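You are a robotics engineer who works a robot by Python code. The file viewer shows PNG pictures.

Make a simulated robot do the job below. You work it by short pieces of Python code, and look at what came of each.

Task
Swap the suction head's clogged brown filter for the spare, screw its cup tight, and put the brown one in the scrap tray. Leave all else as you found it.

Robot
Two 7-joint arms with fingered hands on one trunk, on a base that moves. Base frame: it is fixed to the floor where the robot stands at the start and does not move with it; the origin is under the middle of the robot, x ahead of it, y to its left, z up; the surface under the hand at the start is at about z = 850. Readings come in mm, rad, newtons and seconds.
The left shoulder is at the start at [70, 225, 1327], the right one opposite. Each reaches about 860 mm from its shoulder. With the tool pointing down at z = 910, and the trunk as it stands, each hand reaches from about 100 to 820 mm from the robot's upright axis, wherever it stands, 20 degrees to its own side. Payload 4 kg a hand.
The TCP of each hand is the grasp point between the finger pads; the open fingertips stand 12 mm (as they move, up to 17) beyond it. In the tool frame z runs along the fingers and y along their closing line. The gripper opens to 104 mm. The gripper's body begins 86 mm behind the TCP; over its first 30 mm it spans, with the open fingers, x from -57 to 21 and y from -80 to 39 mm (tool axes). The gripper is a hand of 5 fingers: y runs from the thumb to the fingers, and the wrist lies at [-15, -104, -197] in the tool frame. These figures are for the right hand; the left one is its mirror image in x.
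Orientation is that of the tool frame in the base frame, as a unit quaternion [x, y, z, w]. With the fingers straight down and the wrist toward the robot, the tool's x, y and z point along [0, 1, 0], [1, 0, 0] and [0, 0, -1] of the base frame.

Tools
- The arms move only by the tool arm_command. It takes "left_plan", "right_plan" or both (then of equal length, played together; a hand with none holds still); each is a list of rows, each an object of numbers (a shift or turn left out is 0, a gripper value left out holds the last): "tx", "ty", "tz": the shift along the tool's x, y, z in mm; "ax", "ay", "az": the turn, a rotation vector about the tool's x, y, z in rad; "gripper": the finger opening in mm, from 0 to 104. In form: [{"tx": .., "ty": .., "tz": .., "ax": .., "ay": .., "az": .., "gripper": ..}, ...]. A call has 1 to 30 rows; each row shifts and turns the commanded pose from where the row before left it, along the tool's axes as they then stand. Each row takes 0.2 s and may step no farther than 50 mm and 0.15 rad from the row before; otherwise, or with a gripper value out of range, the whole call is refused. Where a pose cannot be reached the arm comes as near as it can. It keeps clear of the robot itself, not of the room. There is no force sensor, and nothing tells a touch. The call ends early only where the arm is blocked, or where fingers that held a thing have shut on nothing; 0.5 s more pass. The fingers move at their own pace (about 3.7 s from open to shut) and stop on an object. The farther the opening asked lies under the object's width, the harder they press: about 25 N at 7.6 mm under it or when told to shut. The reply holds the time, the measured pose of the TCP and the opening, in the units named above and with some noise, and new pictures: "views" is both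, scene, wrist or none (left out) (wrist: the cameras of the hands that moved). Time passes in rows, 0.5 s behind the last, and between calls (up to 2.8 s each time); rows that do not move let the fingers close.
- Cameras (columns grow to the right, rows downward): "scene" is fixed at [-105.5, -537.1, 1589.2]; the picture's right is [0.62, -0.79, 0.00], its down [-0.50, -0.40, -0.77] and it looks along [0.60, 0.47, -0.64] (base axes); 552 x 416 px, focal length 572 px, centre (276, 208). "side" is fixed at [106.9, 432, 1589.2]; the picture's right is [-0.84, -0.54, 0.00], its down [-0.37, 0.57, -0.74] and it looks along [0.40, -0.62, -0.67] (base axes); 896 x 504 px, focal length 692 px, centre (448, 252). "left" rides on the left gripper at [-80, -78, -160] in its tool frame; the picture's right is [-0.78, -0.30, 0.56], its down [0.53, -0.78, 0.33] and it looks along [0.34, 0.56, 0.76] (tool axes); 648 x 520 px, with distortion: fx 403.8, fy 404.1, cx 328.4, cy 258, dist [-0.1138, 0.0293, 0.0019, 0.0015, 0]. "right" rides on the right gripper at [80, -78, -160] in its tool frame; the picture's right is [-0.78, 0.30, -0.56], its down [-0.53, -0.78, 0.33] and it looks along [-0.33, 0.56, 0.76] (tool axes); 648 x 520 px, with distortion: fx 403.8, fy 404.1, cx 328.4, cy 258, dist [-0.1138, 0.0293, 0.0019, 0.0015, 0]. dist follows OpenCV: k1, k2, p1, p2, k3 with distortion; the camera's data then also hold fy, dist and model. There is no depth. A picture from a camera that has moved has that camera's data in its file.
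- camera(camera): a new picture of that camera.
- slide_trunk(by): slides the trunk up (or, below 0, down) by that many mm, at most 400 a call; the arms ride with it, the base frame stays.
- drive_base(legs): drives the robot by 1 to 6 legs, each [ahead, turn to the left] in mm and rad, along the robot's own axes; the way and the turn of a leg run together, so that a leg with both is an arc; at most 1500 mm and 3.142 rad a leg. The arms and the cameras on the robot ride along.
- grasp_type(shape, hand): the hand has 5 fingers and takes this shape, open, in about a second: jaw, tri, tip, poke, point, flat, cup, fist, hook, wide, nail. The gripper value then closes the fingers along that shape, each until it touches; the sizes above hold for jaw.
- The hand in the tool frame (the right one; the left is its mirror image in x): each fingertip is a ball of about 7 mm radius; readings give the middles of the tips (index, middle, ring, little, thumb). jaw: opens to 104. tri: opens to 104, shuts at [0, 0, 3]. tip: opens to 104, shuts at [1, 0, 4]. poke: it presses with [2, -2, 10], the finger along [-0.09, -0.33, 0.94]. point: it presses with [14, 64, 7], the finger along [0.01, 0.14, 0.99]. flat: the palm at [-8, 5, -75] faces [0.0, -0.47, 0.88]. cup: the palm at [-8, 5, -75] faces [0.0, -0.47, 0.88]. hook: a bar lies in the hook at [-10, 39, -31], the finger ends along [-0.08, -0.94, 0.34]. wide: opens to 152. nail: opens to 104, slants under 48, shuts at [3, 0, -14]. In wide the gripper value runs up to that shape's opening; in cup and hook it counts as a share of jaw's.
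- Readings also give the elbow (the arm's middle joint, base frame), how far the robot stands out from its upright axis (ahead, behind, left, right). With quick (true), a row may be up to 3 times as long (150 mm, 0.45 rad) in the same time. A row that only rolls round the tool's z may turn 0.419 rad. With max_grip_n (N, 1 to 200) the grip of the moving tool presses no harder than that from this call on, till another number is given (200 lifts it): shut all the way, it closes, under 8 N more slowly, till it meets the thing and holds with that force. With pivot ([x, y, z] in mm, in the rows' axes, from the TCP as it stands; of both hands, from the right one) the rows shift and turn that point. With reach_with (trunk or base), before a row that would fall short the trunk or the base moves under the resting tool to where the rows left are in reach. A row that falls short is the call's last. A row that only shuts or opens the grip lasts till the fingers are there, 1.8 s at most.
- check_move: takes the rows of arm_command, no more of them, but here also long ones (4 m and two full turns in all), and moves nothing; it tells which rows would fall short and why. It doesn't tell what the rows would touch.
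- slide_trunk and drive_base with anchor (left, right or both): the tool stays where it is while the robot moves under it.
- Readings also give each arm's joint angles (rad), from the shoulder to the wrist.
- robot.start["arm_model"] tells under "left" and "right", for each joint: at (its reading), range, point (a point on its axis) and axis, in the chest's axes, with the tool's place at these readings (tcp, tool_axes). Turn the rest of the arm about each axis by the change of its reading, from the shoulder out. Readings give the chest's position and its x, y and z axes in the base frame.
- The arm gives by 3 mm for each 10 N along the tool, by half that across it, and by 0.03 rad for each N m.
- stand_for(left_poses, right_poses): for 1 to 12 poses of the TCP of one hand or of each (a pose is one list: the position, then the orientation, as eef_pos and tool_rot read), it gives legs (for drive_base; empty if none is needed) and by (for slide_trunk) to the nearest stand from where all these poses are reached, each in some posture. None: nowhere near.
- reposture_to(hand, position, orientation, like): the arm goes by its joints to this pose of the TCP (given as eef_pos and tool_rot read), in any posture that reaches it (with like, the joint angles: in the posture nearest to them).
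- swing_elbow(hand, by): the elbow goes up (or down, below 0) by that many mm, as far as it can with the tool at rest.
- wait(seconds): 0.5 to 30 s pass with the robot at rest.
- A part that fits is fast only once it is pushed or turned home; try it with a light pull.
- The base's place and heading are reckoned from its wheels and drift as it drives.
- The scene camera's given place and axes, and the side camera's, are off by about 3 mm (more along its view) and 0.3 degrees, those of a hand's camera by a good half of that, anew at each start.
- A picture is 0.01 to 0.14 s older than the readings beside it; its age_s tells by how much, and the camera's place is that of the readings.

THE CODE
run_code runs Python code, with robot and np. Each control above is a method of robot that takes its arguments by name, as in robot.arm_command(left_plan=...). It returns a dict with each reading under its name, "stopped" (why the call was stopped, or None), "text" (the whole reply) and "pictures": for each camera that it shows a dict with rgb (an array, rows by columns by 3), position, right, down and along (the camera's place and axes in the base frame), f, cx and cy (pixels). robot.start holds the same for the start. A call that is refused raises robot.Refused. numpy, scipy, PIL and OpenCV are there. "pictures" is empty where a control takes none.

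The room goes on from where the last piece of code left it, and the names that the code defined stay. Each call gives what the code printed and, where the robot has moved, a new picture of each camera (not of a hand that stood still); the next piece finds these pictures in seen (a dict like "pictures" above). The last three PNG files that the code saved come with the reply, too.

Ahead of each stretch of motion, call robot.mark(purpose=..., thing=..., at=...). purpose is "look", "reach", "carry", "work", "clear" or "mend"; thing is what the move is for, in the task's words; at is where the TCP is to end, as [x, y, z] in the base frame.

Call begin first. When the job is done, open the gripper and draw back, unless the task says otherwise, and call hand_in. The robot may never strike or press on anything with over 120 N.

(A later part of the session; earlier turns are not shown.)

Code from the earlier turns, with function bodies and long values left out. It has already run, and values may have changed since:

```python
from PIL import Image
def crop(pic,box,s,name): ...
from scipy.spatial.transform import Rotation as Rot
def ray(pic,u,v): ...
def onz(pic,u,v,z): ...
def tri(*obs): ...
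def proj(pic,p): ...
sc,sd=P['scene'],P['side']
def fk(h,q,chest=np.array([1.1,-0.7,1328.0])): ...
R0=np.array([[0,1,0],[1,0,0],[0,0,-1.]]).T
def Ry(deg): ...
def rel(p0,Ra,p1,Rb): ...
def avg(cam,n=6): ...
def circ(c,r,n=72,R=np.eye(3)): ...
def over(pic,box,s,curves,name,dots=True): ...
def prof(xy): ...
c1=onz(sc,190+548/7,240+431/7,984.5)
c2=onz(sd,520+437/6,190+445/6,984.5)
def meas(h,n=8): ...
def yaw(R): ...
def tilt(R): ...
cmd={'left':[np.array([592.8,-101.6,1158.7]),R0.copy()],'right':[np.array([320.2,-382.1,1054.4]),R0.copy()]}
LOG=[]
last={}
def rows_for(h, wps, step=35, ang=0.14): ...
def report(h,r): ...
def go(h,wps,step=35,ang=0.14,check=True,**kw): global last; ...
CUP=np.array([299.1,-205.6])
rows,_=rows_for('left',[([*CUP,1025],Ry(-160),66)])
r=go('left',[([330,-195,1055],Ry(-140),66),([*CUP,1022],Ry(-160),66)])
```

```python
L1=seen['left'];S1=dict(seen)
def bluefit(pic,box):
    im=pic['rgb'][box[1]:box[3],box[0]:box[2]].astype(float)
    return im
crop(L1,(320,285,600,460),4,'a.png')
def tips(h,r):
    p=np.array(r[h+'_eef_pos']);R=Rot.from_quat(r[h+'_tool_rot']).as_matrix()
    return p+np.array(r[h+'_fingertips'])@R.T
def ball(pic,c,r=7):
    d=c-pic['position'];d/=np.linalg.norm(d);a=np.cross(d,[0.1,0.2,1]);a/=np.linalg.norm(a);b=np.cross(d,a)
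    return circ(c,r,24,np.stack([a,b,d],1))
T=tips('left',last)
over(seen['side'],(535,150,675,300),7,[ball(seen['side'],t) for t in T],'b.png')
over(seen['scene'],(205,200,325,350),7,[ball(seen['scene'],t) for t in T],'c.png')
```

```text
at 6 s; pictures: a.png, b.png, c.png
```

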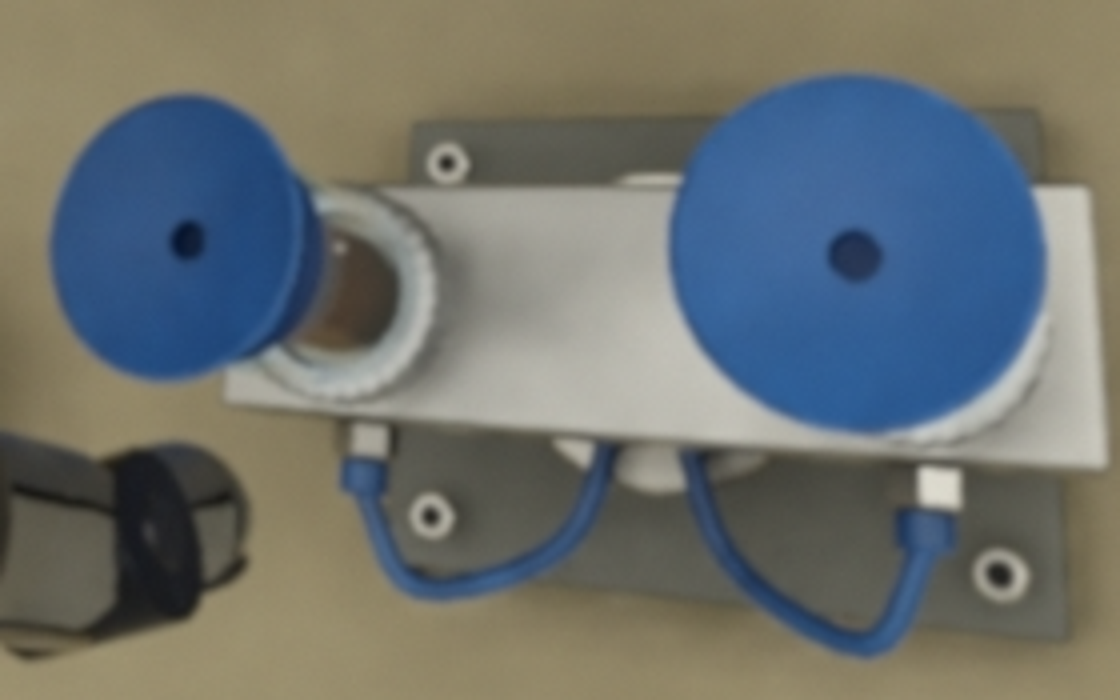

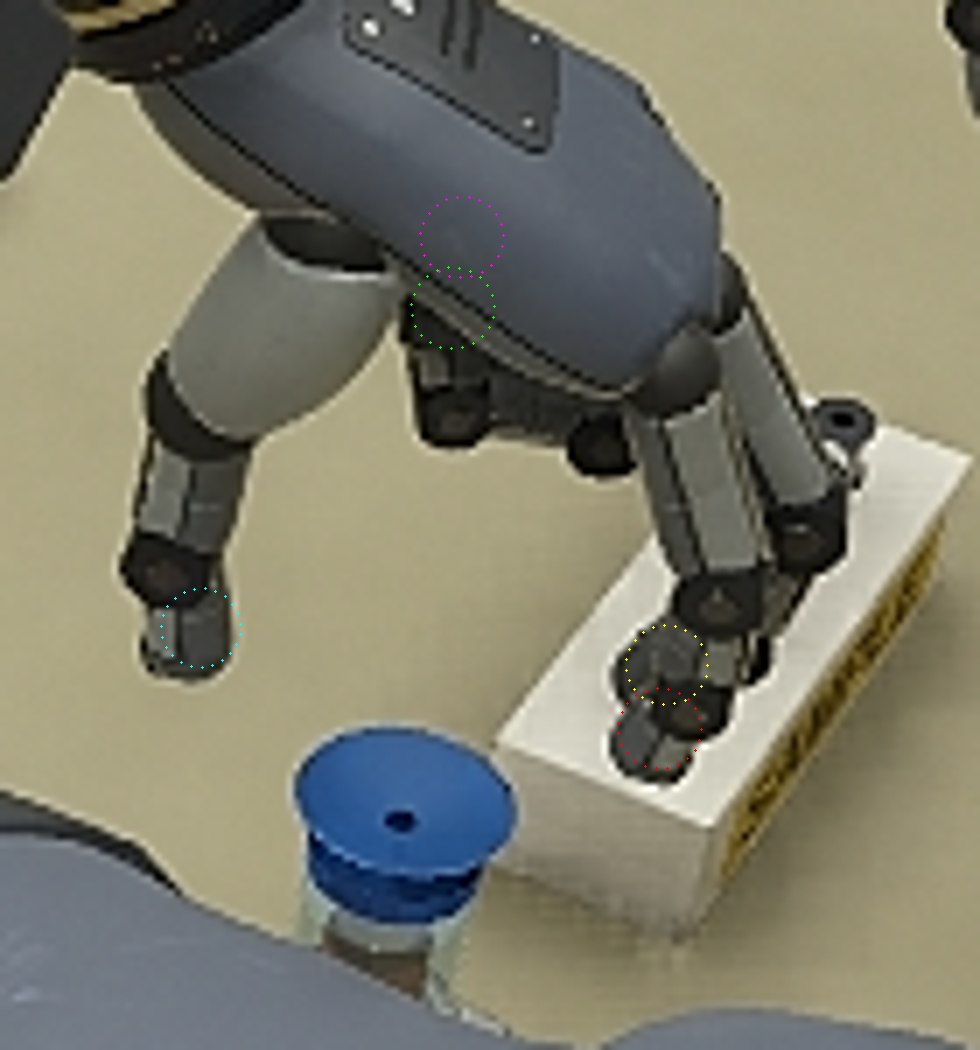

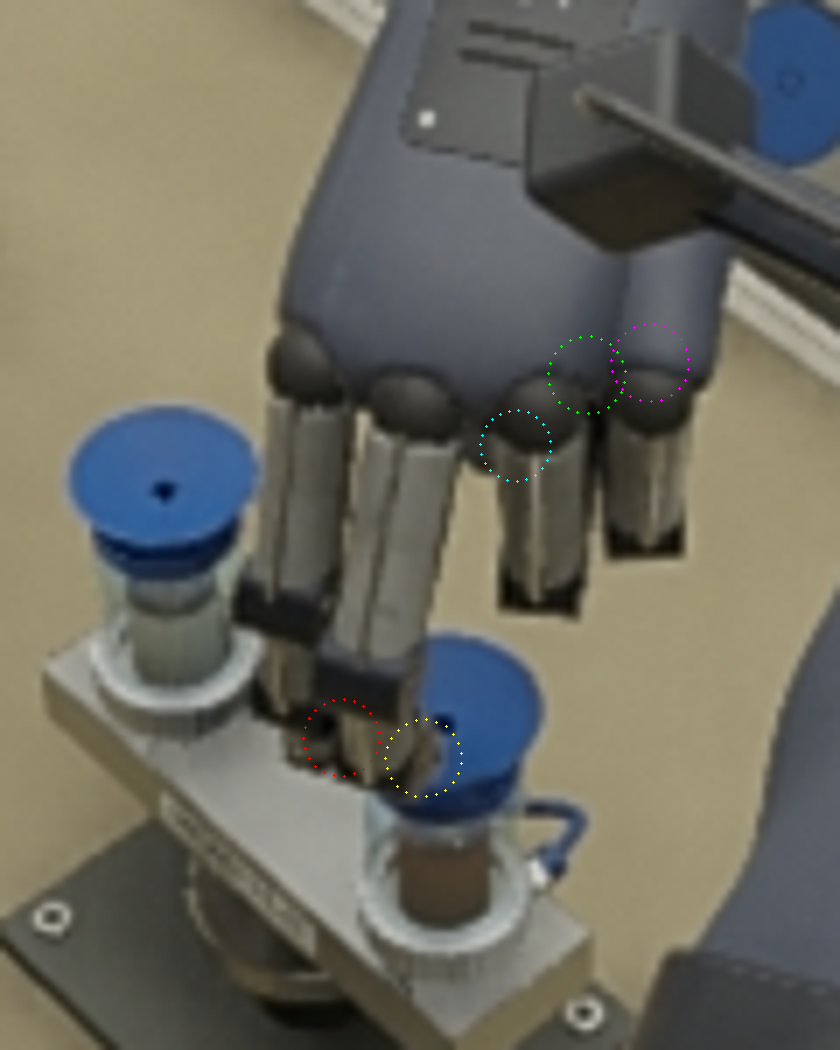

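```python
from scipy.optimize import least_squares
from scipy.ndimage import map_coordinates
print(tri((L1,366.75,345),(sc,190+546/7,240+443/7),(sd,520+433/6,190+463/6)))
print(tri((L1,533.75,348.5),(sc,190+269/7,240+210/7),(sd,520+197/6,190+682/6)))
for z in (978,980,982): print(onz(L1,366.75,345,z),onz(L1,533.75,348.5,z))
def edgepts(pic,c,r,feat,rng=5,R=np.eye(3)):
    f=feat(pic['rgb'].astype(float));uv=proj(pic,circ(c,r,72,R))[:-1];c0=uv.mean(0);out=[]
    for q in uv:
        d=(q-c0)/np.linalg.norm(q-c0);s=np.linspace(-rng,rng,81);pts=q+s[:,None]*d
        v=map_coordinates(f,[pts[:,1]-.5,pts[:,0]-.5],order=1);a,b=v[:8].mean(),v[-8:].mean()
        if a-b<35: continue
        i=np.argmax(v<(a+b)/2);out.append(pts[i])
    return np.array(out)
def fitcirc(obs,c0,r0,fixr=True,fixz=False):
    rays=[ray(p,*uv) for p,E in obs for uv in E];O=np.array([a for a,b in rays]);D=np.array([b for a,b in rays])
    def res(x):
        z=c0[2] if fixz else x[2];r=r0 if fixr else x[3]
        q=O+D*((z-O[:,2])/D[:,2])[:,None];return np.linalg.norm(q[:,:2]-x[:2],axis=1)-r
    s=least_squares(res,[*c0,r0],loss='soft_l1',f_scale=0.15);return np.round(s.x,2).tolist(),round(np.median(abs(s.fun)),2),len(O)
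blue=lambda im: im[...,2]-im[...,0]
for c in ([299,-205.6,984.5],[312.4,-119.5,984.5]):
    E=edgepts(L1,c,20,blue,8);x=fitcirc([(L1,E)],c,20);E=edgepts(L1,x[0][:3],20,blue,4)
    print(fitcirc([(L1,E)],c,20),fitcirc([(L1,E)],c,20,False,True))
```

```text
(array([ 298.3, -206.8,  981.9]), [np.float64(3.410380652547975), np.float64(1.538999373697131), np.float64(2.814208245572355)])
(array([ 311.7, -121.9,  981.2]), [np.float64(3.3546388375031393), np.float64(1.9007359926067602), np.float64(2.4711716355645374)])
[ 296.7 -212.8  978. ] [ 310.4 -125.6  978. ]
[ 297.2 -211.7  980. ] [ 310.7 -125.4  980. ]
[ 297.6 -210.6  982. ] [ 311.  -125.2  982. ]
([298.45, -208.86, 988.48, 20.0], np.float64(0.31), 71) ([297.5, -211.05, 984.5, 20.38], np.float64(0.28), 71)
([310.66, -125.28, 984.35, 20.0], np.float64(0.04), 71) ([310.69, -125.26, 984.5, 19.98], np.float64(0.04), 71)
at 6 s; pictures: none, as the robot has not moved
```

```python
over(L1,(260,210,400,460),4,[ball(L1,t) for t in T]+[circ([297.5,-211,984.5],20)],'a.png')
over(L1,(270,220,350,300),12,[ball(L1,t) for t in T],'c.png')
TR=tips('right',last)
over(seen['side'],(580,90,700,180),8,[ball(seen['side'],t) for t in TR],'b.png')
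```

```text
at 6 s; pictures: a.png, c.png, b.png
```

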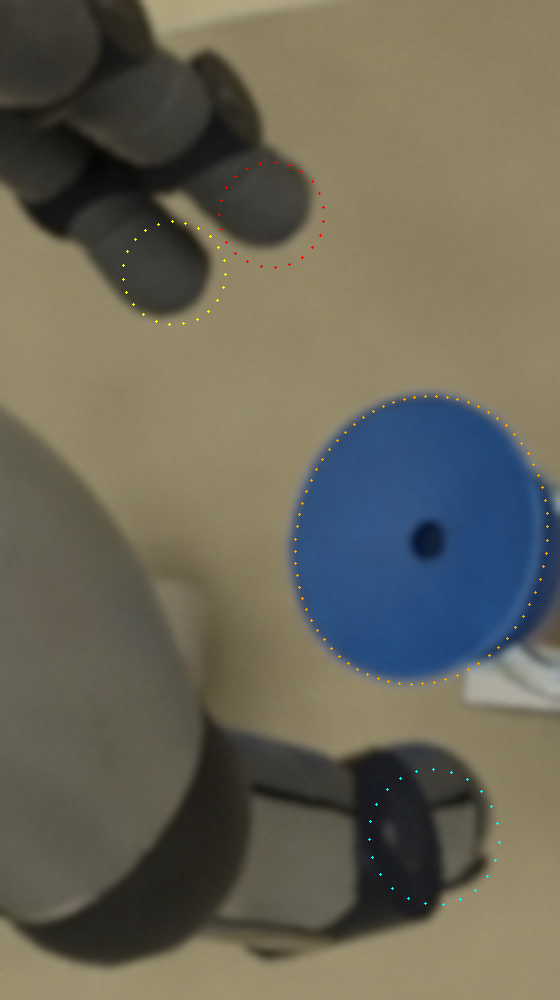

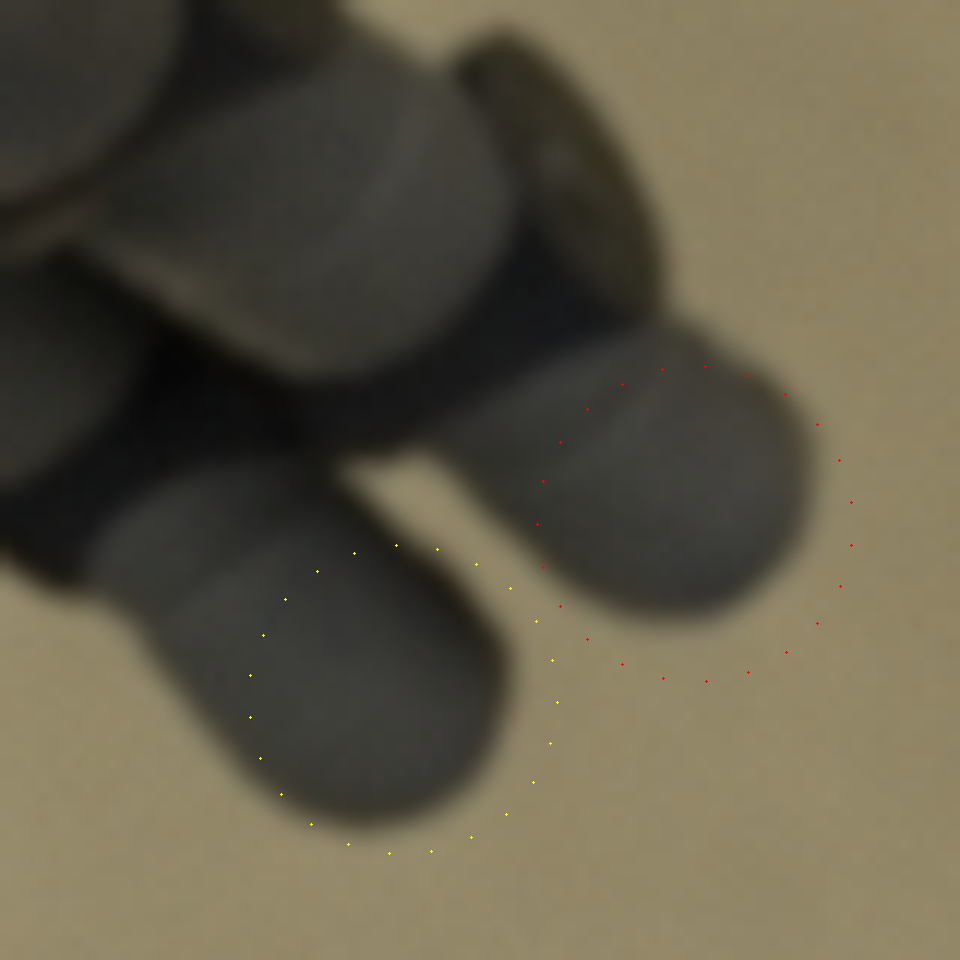

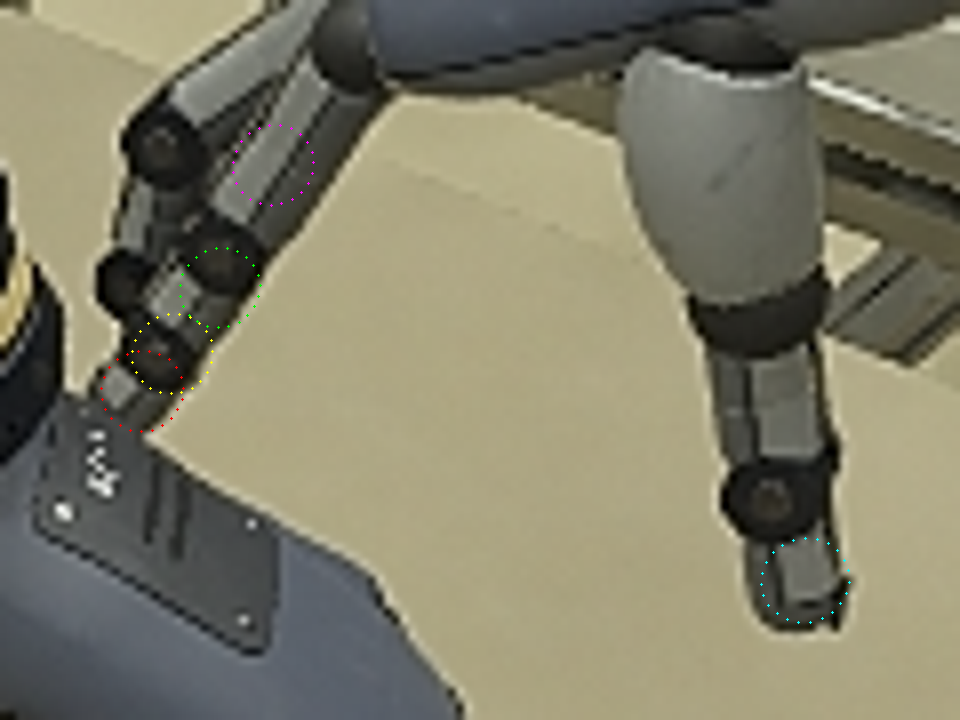

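```python
def pose(h,r): return np.array(r[h+'_eef_pos']),Rot.from_quat(r[h+'_tool_rot']).as_matrix()
p,R=pose('left',last)
def ontoolx(pic,u,v,x):
    o,d=ray(pic,u,v);o=R.T@(o-p);d=R.T@d;return o+d*(x-o[0])/d[0]
for n,u,v,x in [('ringDIP',455,410,26),('ringPIP',602,442,30),('thumbIP',165,575,-7),('thumb mcp',200,410,-3),('idxPIP',715,605,-22),('idxDIP',688,712,-18),('midPIP',808,535,0)]:
    print(n,ontoolx(S1['side'],535+(u+10)/7,150+(v-10)/7,x))
for n,a,b in [('ringPIP',(602,432),(540,590)),('midPIP',(808,525),(370,680)),('idxPIP',(718,595),(280,612))]:
    q,e=tri((S1['side'],535+(a[0]+10)/7,150+(a[1]-10)/7),(S1['scene'],205+(b[0]+17)/7,200+b[1]/7));print(n,R.T@(q-p),e)
```

```text
ringDIP [ 26.   -2.2 -35.6]
ringPIP [ 30.  24. -30.]
thumbIP [ -7.  -47.3 -16.2]
thumb mcp [ -3.  -45.6 -50.3]
idxPIP [-22.   43.  -39.9]
idxDIP [-18.   43.5 -12.3]
midPIP [  0.   57.9 -39.8]
ringPIP [ 29.1  23.8 -32.6] [np.float64(0.25027612641701114), np.float64(0.25027612641688024)]
midPIP [  7.9  57.8 -36.5] [np.float64(0.9874625271685727), np.float64(0.9874625271685314)]
idxPIP [-12.9  44.5 -34.3] [np.float64(0.3409049854000008), np.float64(0.34090498539998226)]
at 6 s; pictures: none, as the robot has not moved
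```

```python
CUP=np.array([298.8,-209.2])
r=go('left',[([*CUP,1000],Ry(-160),54,1),([*CUP,959.5],Ry(-160),54,3)],views='both')
L2=r['pictures']['left'];T=tips('left',r);print(r['left_fingertips'])
c=[298,-211,984.5]
E=edgepts(L2,c,20,blue,8);x=fitcirc([(L2,E)],c,20);print(x,fitcirc([(L2,E)],c,20,False,True))
over(L2,(210,220,400,440),5,[ball(L2,t) for t in T]+[circ(x[0][:3],20)],'a.png')
```

```text
left t 6.9 stop None pos [ 298.7 -208.7  957.9] yaw -160.0 err [-0.1  0.5 -1.6] rot err [0.03, -0.16, 0.04] w 54.0
[[-8.1, 34.2, 4.1], [7.6, 33.7, 2.6], [25.7, -6.7, -55.4], [36.5, -7.5, -62.6], [0.7, -35.0, 3.1]]
([297.26, -211.35, 983.86, 20.0], np.float64(0.23), 42) ([297.46, -210.86, 984.5, 19.89], np.float64(0.21), 42)
at 7 s; pictures: scene, left, side, a.png
```

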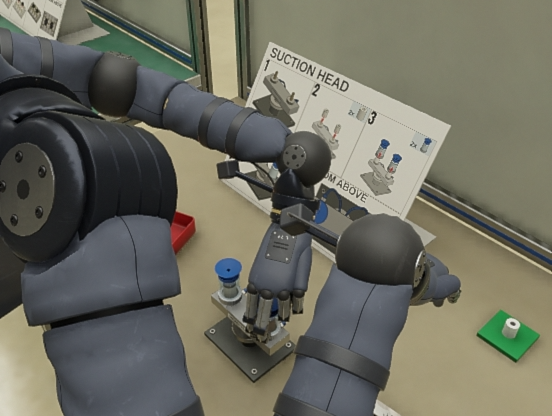

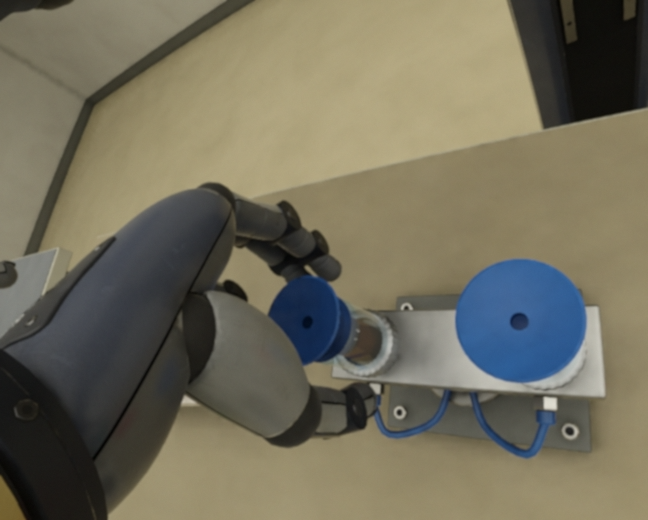

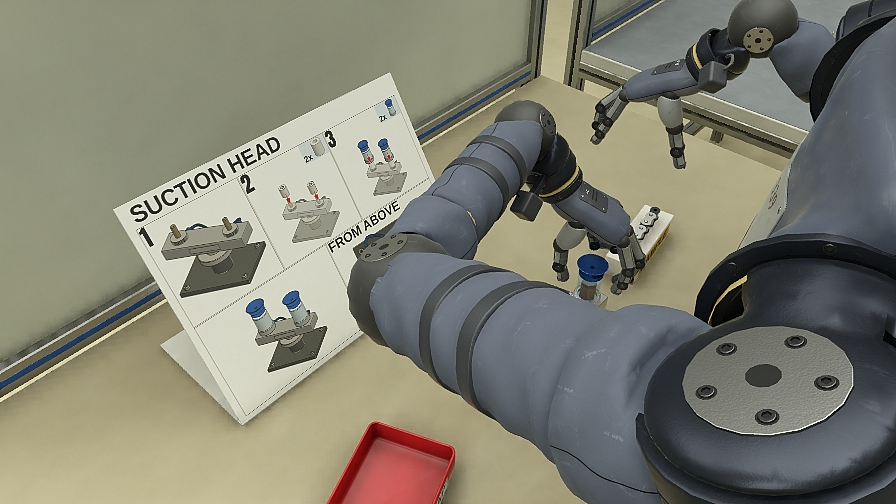

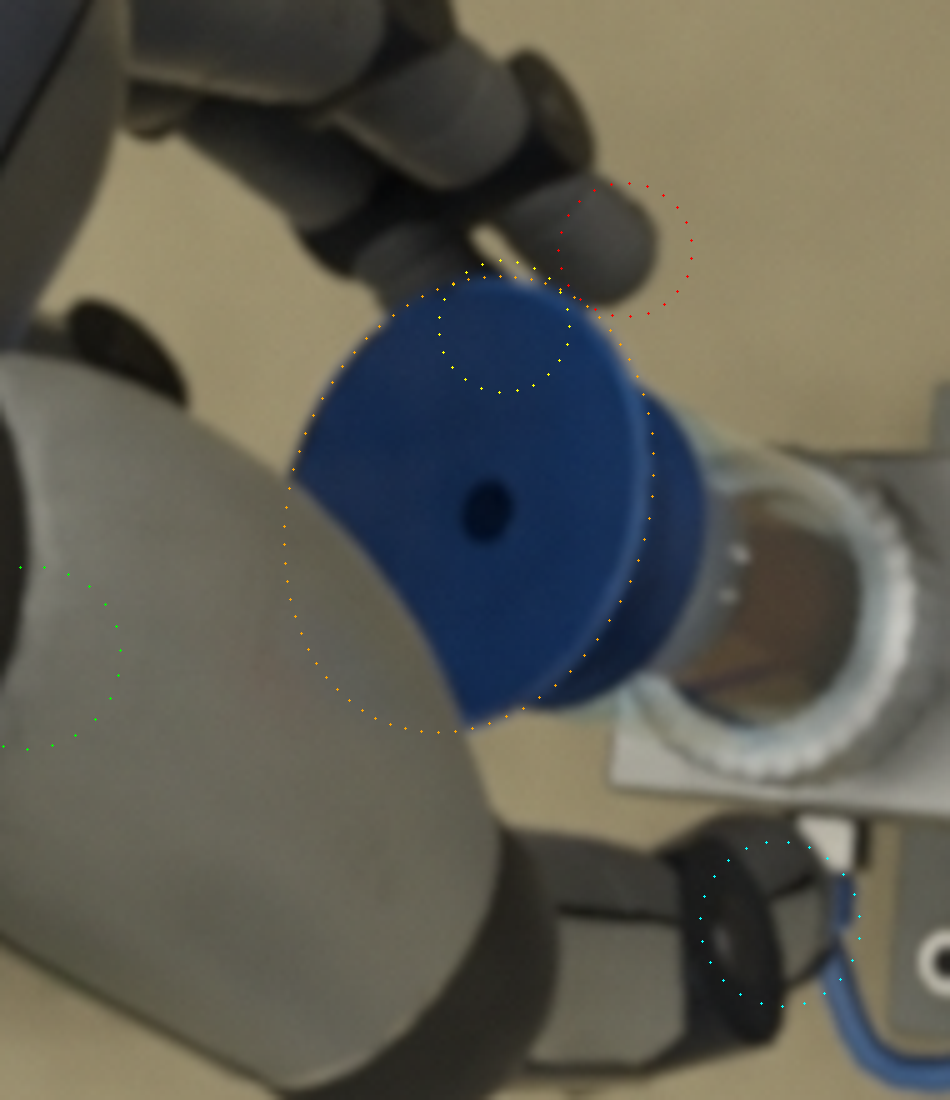

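```python
robot.mark(purpose='work',thing='cup of the brown filter (unscrew)',at=[*CUP,959.5])
r=go('left',[([*CUP,959.5],Ry(-160),20,1),([*CUP,959.5],Ry(-160),20,1)],views='wrist');print(r['left_fingertips']);L3=r['pictures']['left'];r3=r
assert 24<r['left_width']<36
r=go('left',[([*CUP,959.7],Ry(-135),20,3)],views='both');print(r['left_fingertips']);L4=r['pictures']['left']
crop(r['pictures']['scene'],(190,240,320,390),6,'a.png')
```

```text
left t 8.6 stop None pos [ 298.7 -208.5  958.2] yaw -160.0 err [-0.1  0.7 -1.3] rot err [-0.13, -0.19, 0.04] w 24.4
[[-9.1, 18.6, 4.0], [9.1, 19.6, 2.3], [24.3, -7.2, -62.4], [35.8, -7.0, -68.1], [-1.1, -20.3, 2.7]]
left t 9.8 stop None pos [ 298.7 -208.5  959.9] yaw -135.4 err [-0.1  0.7  0.2] rot err [0.24, 0.27, -0.43] w 22.7
[[-10.1, 18.4, 3.6], [8.3, 19.3, 4.0], [25.2, -5.6, -65.5], [36.3, -5.7, -69.6], [3.4, -21.0, 3.5]]
at 10 s; pictures: scene, left, side, a.png
```

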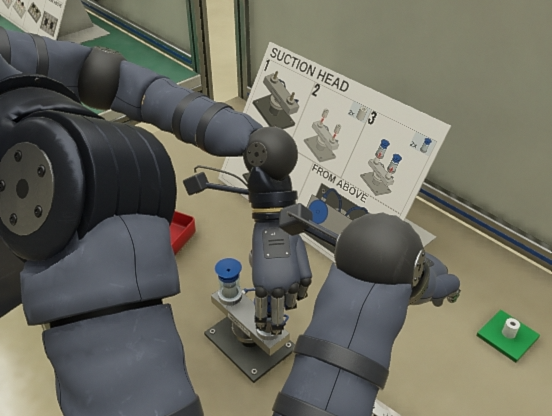

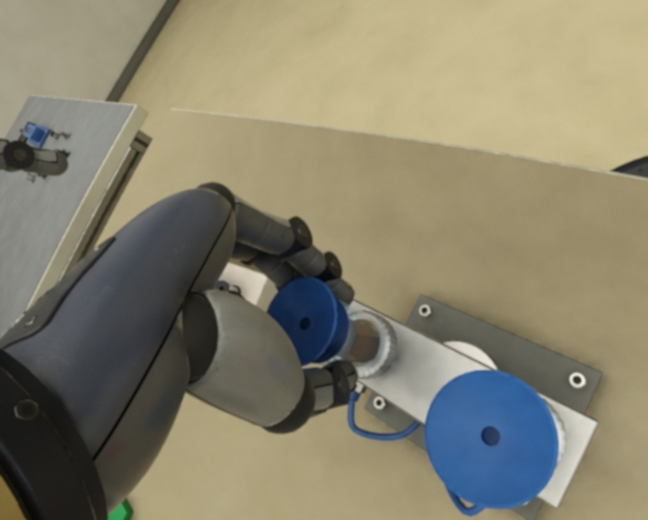

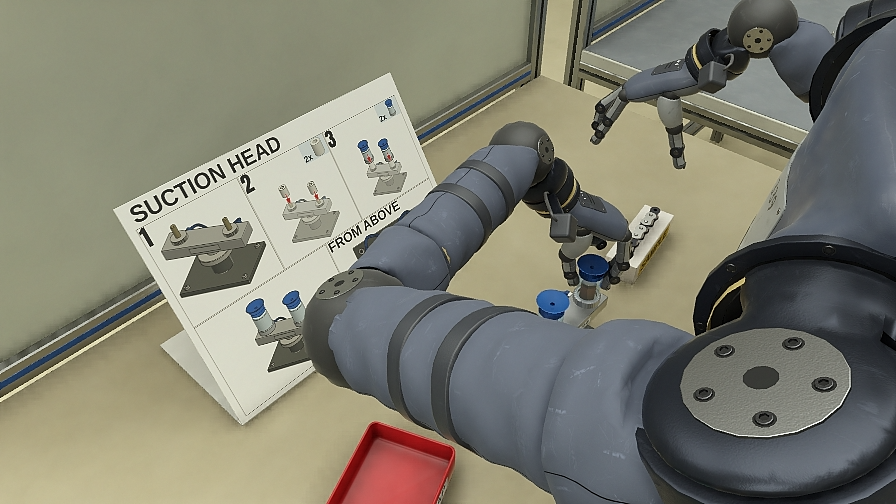

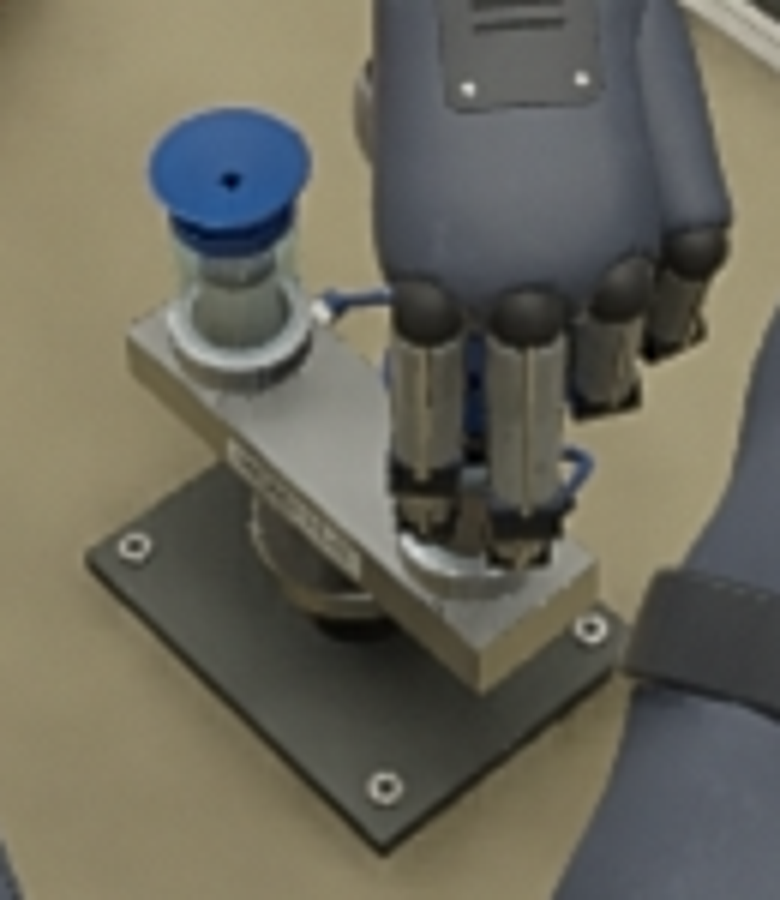

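```python
def multi(pics,box,s,name):
    ims=[Image.fromarray(p['rgb']).crop(box) for p in pics];ims=[i.resize((i.width*s,i.height*s),Image.BICUBIC) for i in ims]
    o=Image.new('RGB',(sum(i.width for i in ims),ims[0].height));x=0
    for i in ims:o.paste(i,(x,0));x+=i.width
    o.save(name)
multi([L2,L3,L4],(315,270,405,410),6,'a.png')
multi([sd,seen['side']],(562,245,622,315),10,'b.png')
```

```text
at 10 s; pictures: a.png, b.png
```

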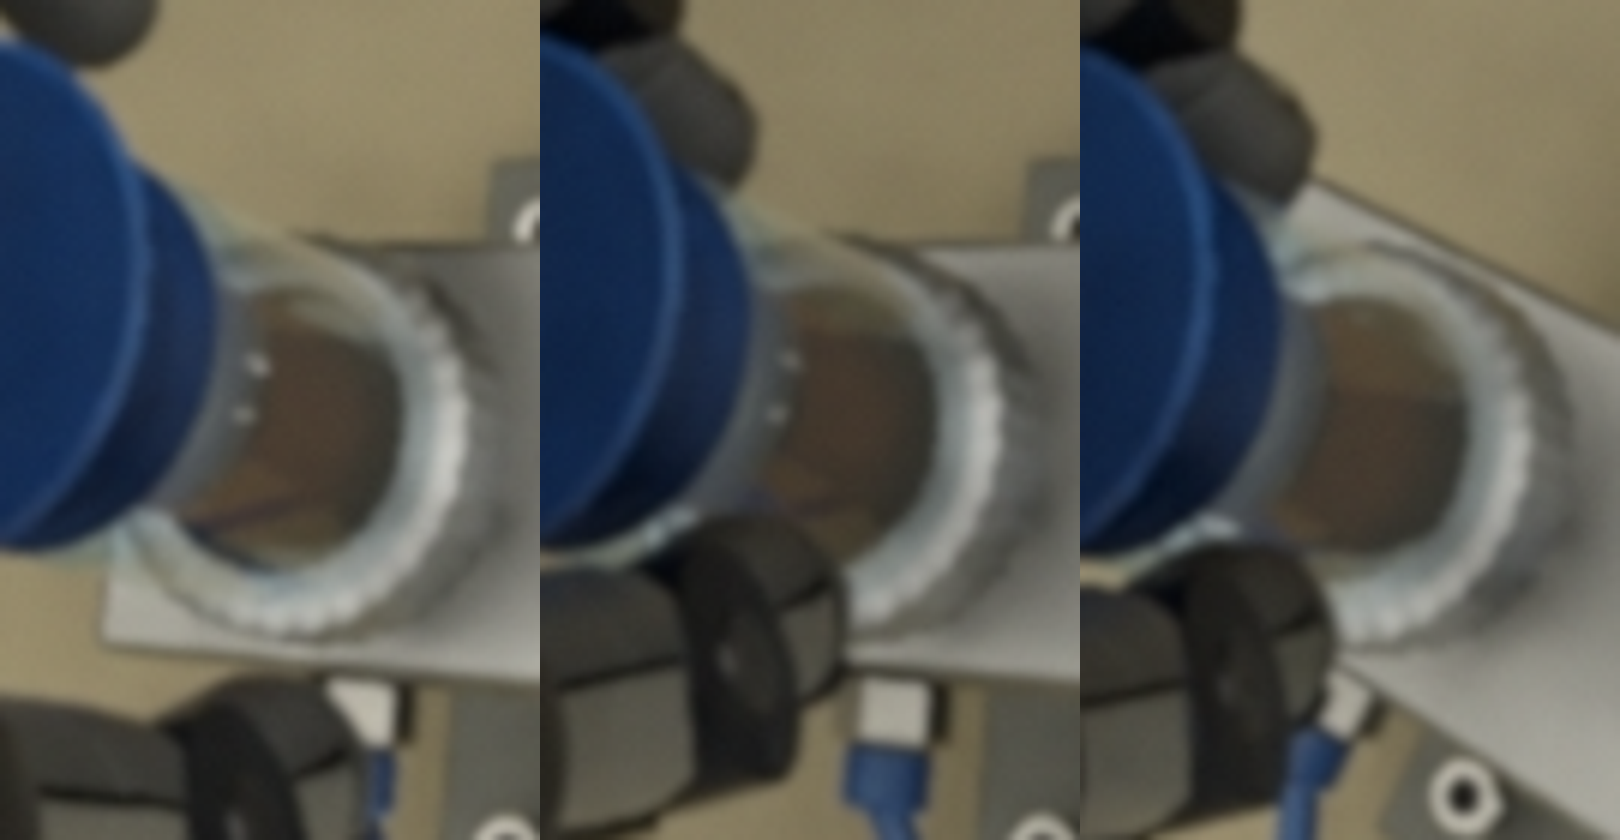

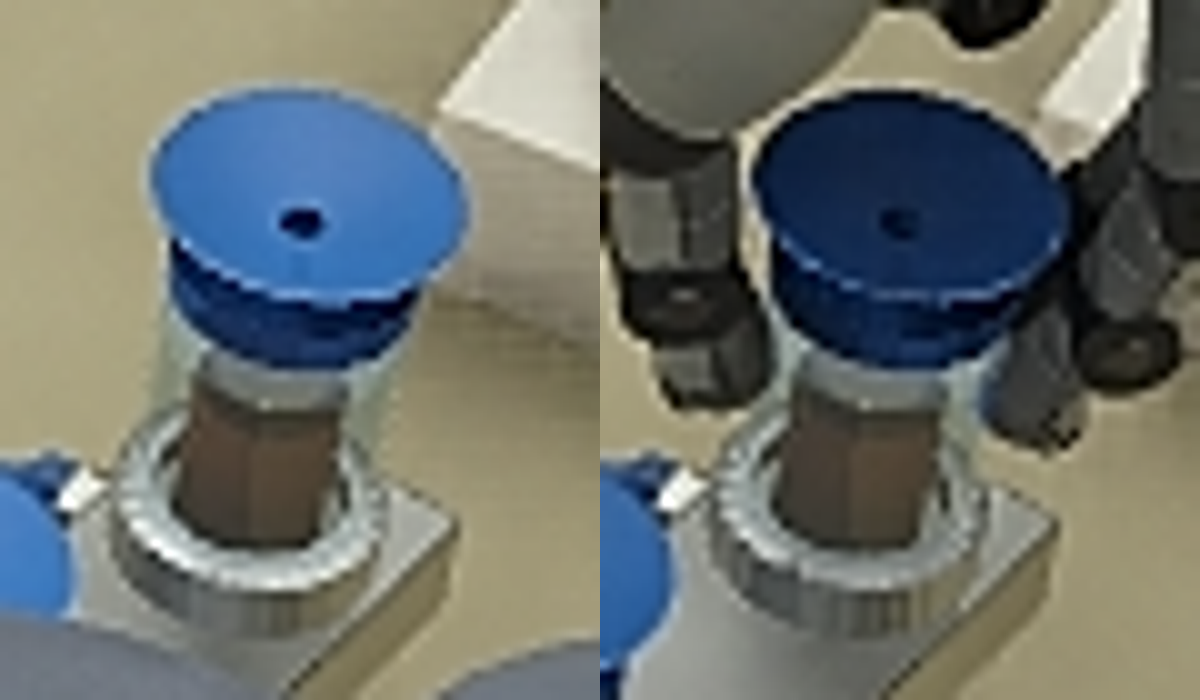

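```python
def unwrap(pic,c,r,zs,a0,a1,n=900):
    a=np.radians(np.linspace(a0,a1,n));g=pic['rgb'].astype(float).mean(2);rows=[]
    for rr,z in zs:
        uv=proj(pic,np.stack([c[0]+rr*np.cos(a),c[1]+rr*np.sin(a),z+0*a],1));rows.append(map_coordinates(g,[uv[:,1]-.5,uv[:,0]-.5],order=3))
    return np.array(rows)
zs=[(x,930) for x in np.linspace(14,17.5,25)]+[(17.5,z) for z in np.linspace(930,919,60)]
sdn=avg('side')
A=[unwrap(p,c2,17.5,zs,20,200) for p in (sd,seen['side'],sdn)]+[unwrap(p,[297.5,-211],17.5,zs,20,200) for p in (L2,L3,L4)]
from scipy.ndimage import gaussian_filter1d
A=[np.clip(128+(a-gaussian_filter1d(a,25,axis=1))*8,0,255) for a in A]
Image.fromarray(np.vstack([np.vstack([a,np.zeros((6,900))]) for a in A]).astype(np.uint8)).save('a.png')
```

```text
at 10 s; pictures: a.png
```

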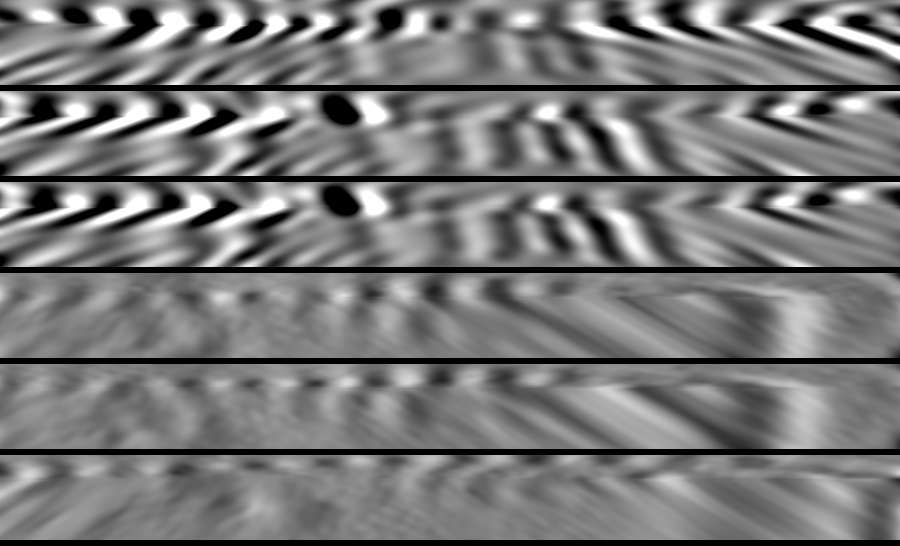

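```python
r=go('left',[([*CUP,960.5],Ry(-20),20,14)],views='both');print(r['left_fingertips']);L5=r['pictures']['left'];r5=r
print([l for l in r['text'].split('\n') if 'allow' in l])
multi([sd,r['pictures']['side']],(562,245,622,315),10,'b.png')
multi([sc,r['pictures']['scene']],(240,280,300,350),10,'c.png')
for Lk in (L3,L4,L5):
    c=[298,-210,984.5];E=edgepts(Lk,c,20,blue,8);x=fitcirc([(Lk,E)],c,20);print(x,fitcirc([(Lk,E)],c,20,False,True))
    c=[311,-124,984.5];E=edgepts(Lk,c,20,blue,8)
    if len(E)>10: print('  other',fitcirc([(Lk,E)],c,20))
multi([L3,L4,L5],(260,260,405,410),4,'a.png')
```

```text
left t 13.5 stop None pos [ 299.8 -210.5  959.2] yaw -20.0 err [ 1.  -1.3 -1.3] rot err [-0.19, -0.13, 0.05] w 23.9
[[-8.2, 18.1, 3.7], [8.6, 17.5, 3.3], [25.2, -5.6, -65.5], [36.3, -5.7, -69.6], [0.7, -21.2, 2.5]]
["left joints allow a turn about the tool's z of: [2.618, 0.0]"]
Traceback (most recent call last):
  File "code16", line 4, in <module>
    multi([sd,r['pictures']['side']],(562,245,622,315),10,'b.png')
              ~~~~~~~~~~~~~^^^^^^^^
KeyError: 'side'
at 14 s; pictures: scene, left, side
```

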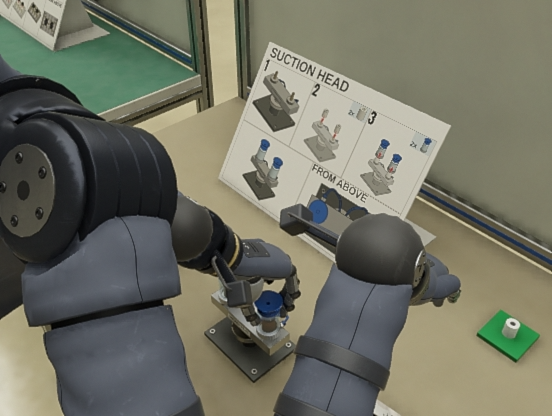

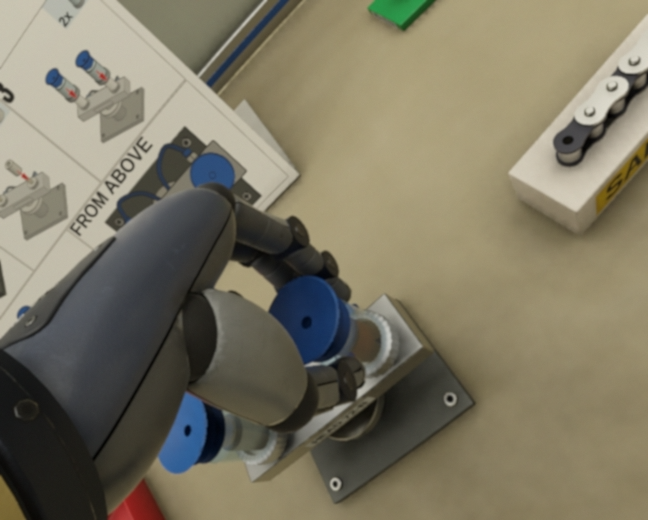

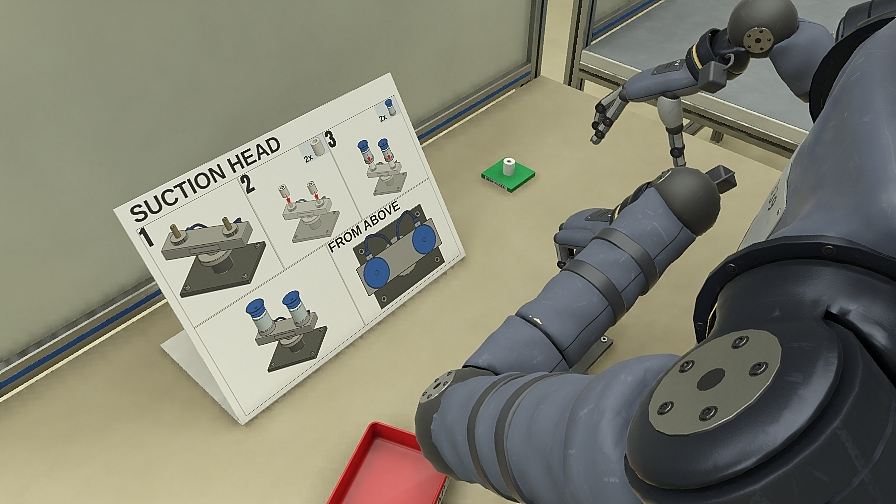

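```python
s5=avg('scene');SD5=avg('side')
multi([sc,s5],(240,280,300,350),12,'c.png')
for s_ in (sc,s5):
    c=[*c1[:2],984.5];E=edgepts(s_,c,20,blue,3);print(fitcirc([(s_,E)],c,20,True,True))
def darkspot(pic,u,v,w=3):
    g=pic['rgb'][...,2].astype(float);u0,v0=int(u),int(v);a=g[v0-w:v0+w+1,u0-w:u0+w+1]
    bg=np.median(np.r_[a[0],a[-1],a[:,0],a[:,-1]]);m=np.clip(bg-a-0.2*(bg-a.min()),0,None);yy,xx=np.mgrid[-w:w+1,-w:w+1]
    return round(u0+.5+(m*xx).sum()/m.sum(),2),round(v0+.5+(m*yy).sum()/m.sum(),2)
print(darkspot(sc,268,303),darkspot(s5,268,303),(proj(sc,[298,-205,981])-proj(sc,[298,-205,980])).round(2).tolist())
for Lk in (L3,L4,L5):
    c=[298,-210,984.5];E=edgepts(Lk,c,20,blue,8);x=fitcirc([(Lk,E)],c,20);print(x,darkspot(Lk,306,322,10),onz(Lk,*darkspot(Lk,306,322,10),980.5))
multi([L3,L4,L5],(260,260,405,410),4,'a.png')
```

```text
([298.06, -205.37, 984.5, 20.0], np.float64(0.19), 71)
([298.42, -206.48, 984.5, 20.0], np.float64(0.34), 53)
(np.float64(268.18), np.float64(303.5)) (np.float64(268.24), np.float64(303.39)) [[-0.01, -0.48]]
([297.4, -210.7, 985.31, 20.0], np.float64(0.21), 44) (np.float64(306.2), np.float64(322.1)) [ 297.6 -211.4  980.5]
([299.13, -203.87, 994.49, 20.0], np.float64(0.54), 45) (np.float64(304.6), np.float64(324.1)) [ 298.5 -213.4  980.5]
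([296.12, -211.15, 990.32, 20.0], np.float64(0.81), 38) (np.float64(306.41), np.float64(322.4)) [ 301.6 -208.7  980.5]
at 14 s; pictures: c.png, a.png
```

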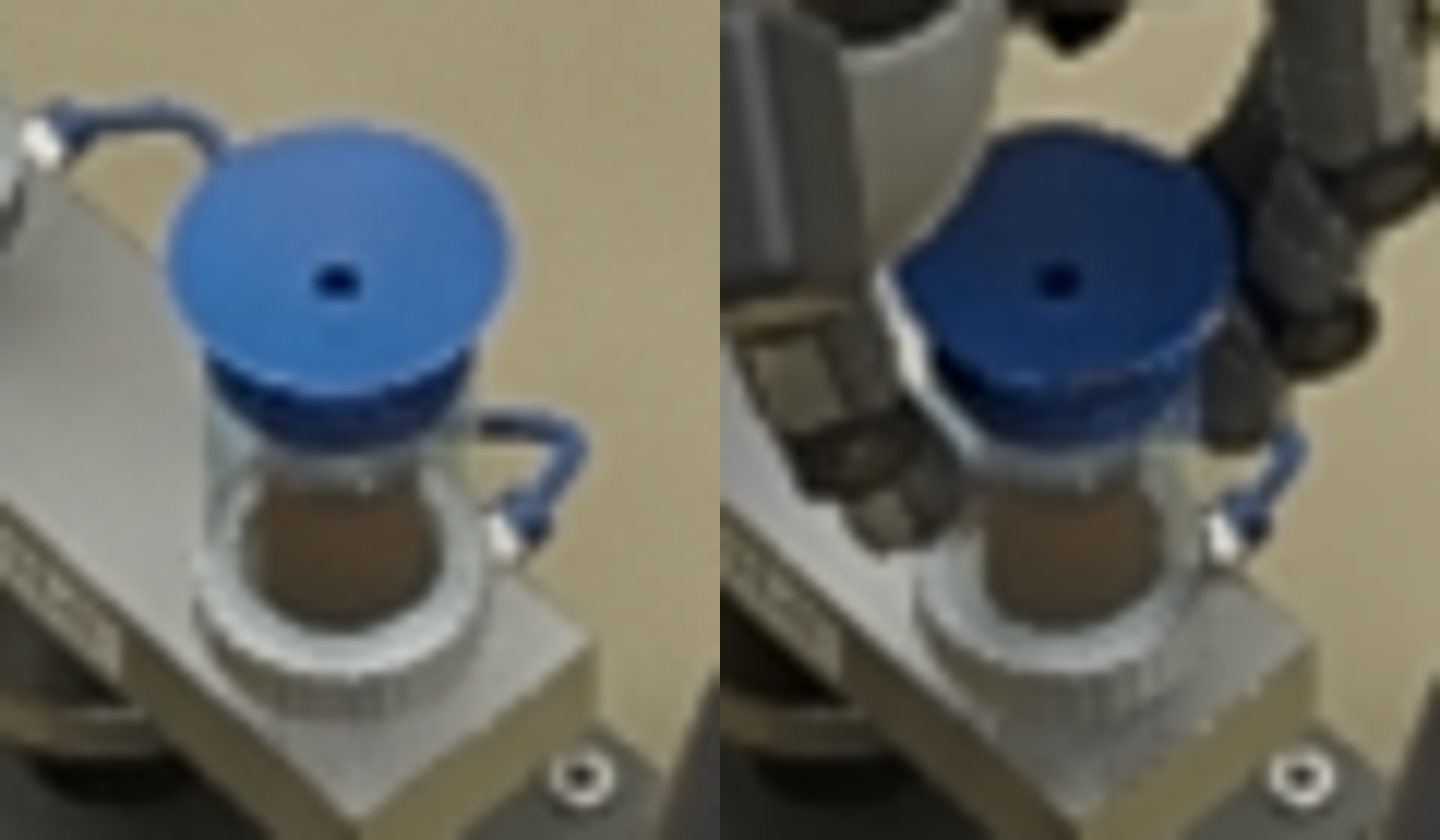

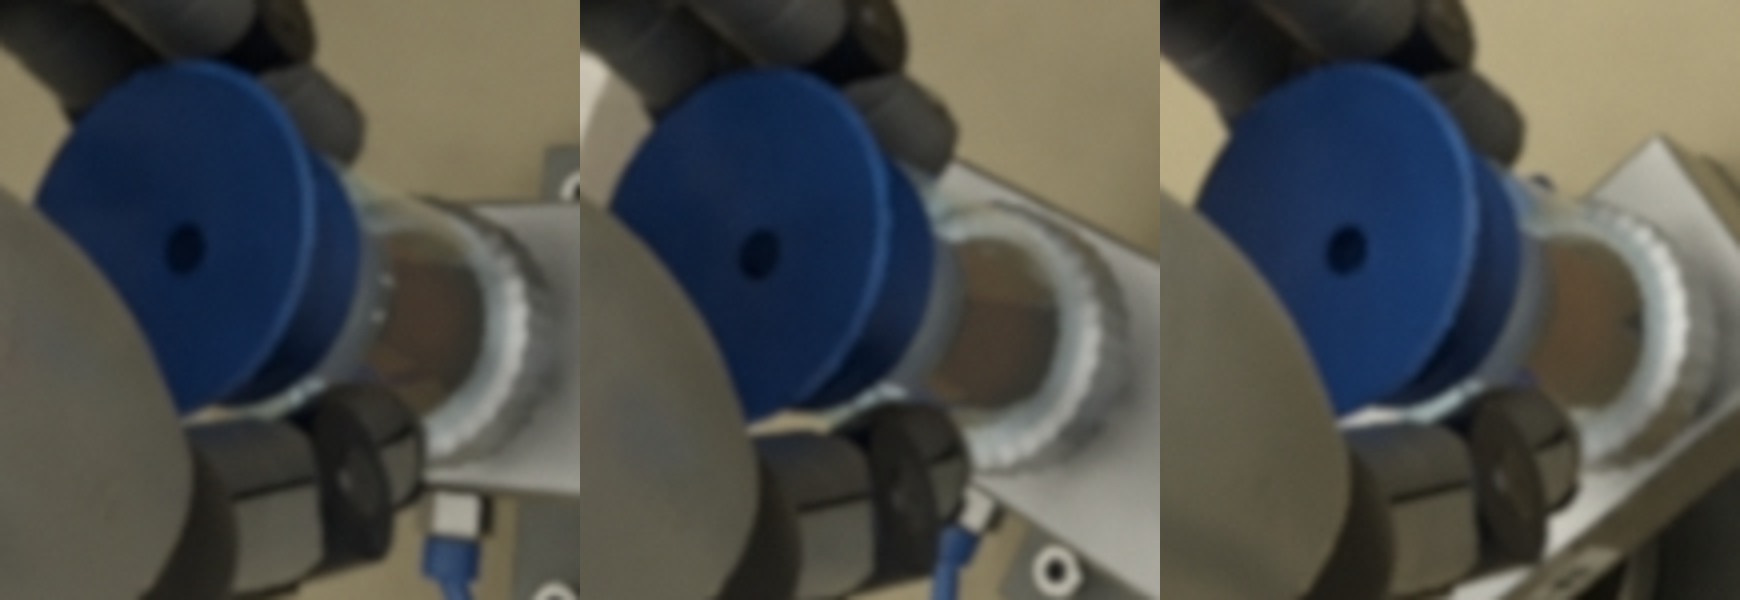

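```python
r=go('left',[([*CUP,963.5],Ry(-20),20,1)],views='both');print(r['left_fingertips'])
s6=avg('scene');print(darkspot(s6,268,302),darkspot(r['pictures']['left'],306,322,10))
multi([s5,s6],(240,280,300,350),10,'c.png')
```

```text
left t 14.2 stop None pos [ 299.1 -209.3  959.5] yaw -20.0 err [ 0.3 -0.1 -4. ] rot err [-0.07, 0.09, 0.05] w 23.7
[[-8.1, 19.2, 3.6], [8.6, 17.5, 3.3], [25.2, -5.6, -65.5], [36.3, -5.7, -69.6], [0.7, -21.2, 2.5]]
(np.float64(268.25), np.float64(303.4)) (np.float64(307.83), np.float64(322.53))
at 14 s; pictures: scene, side, c.png
```

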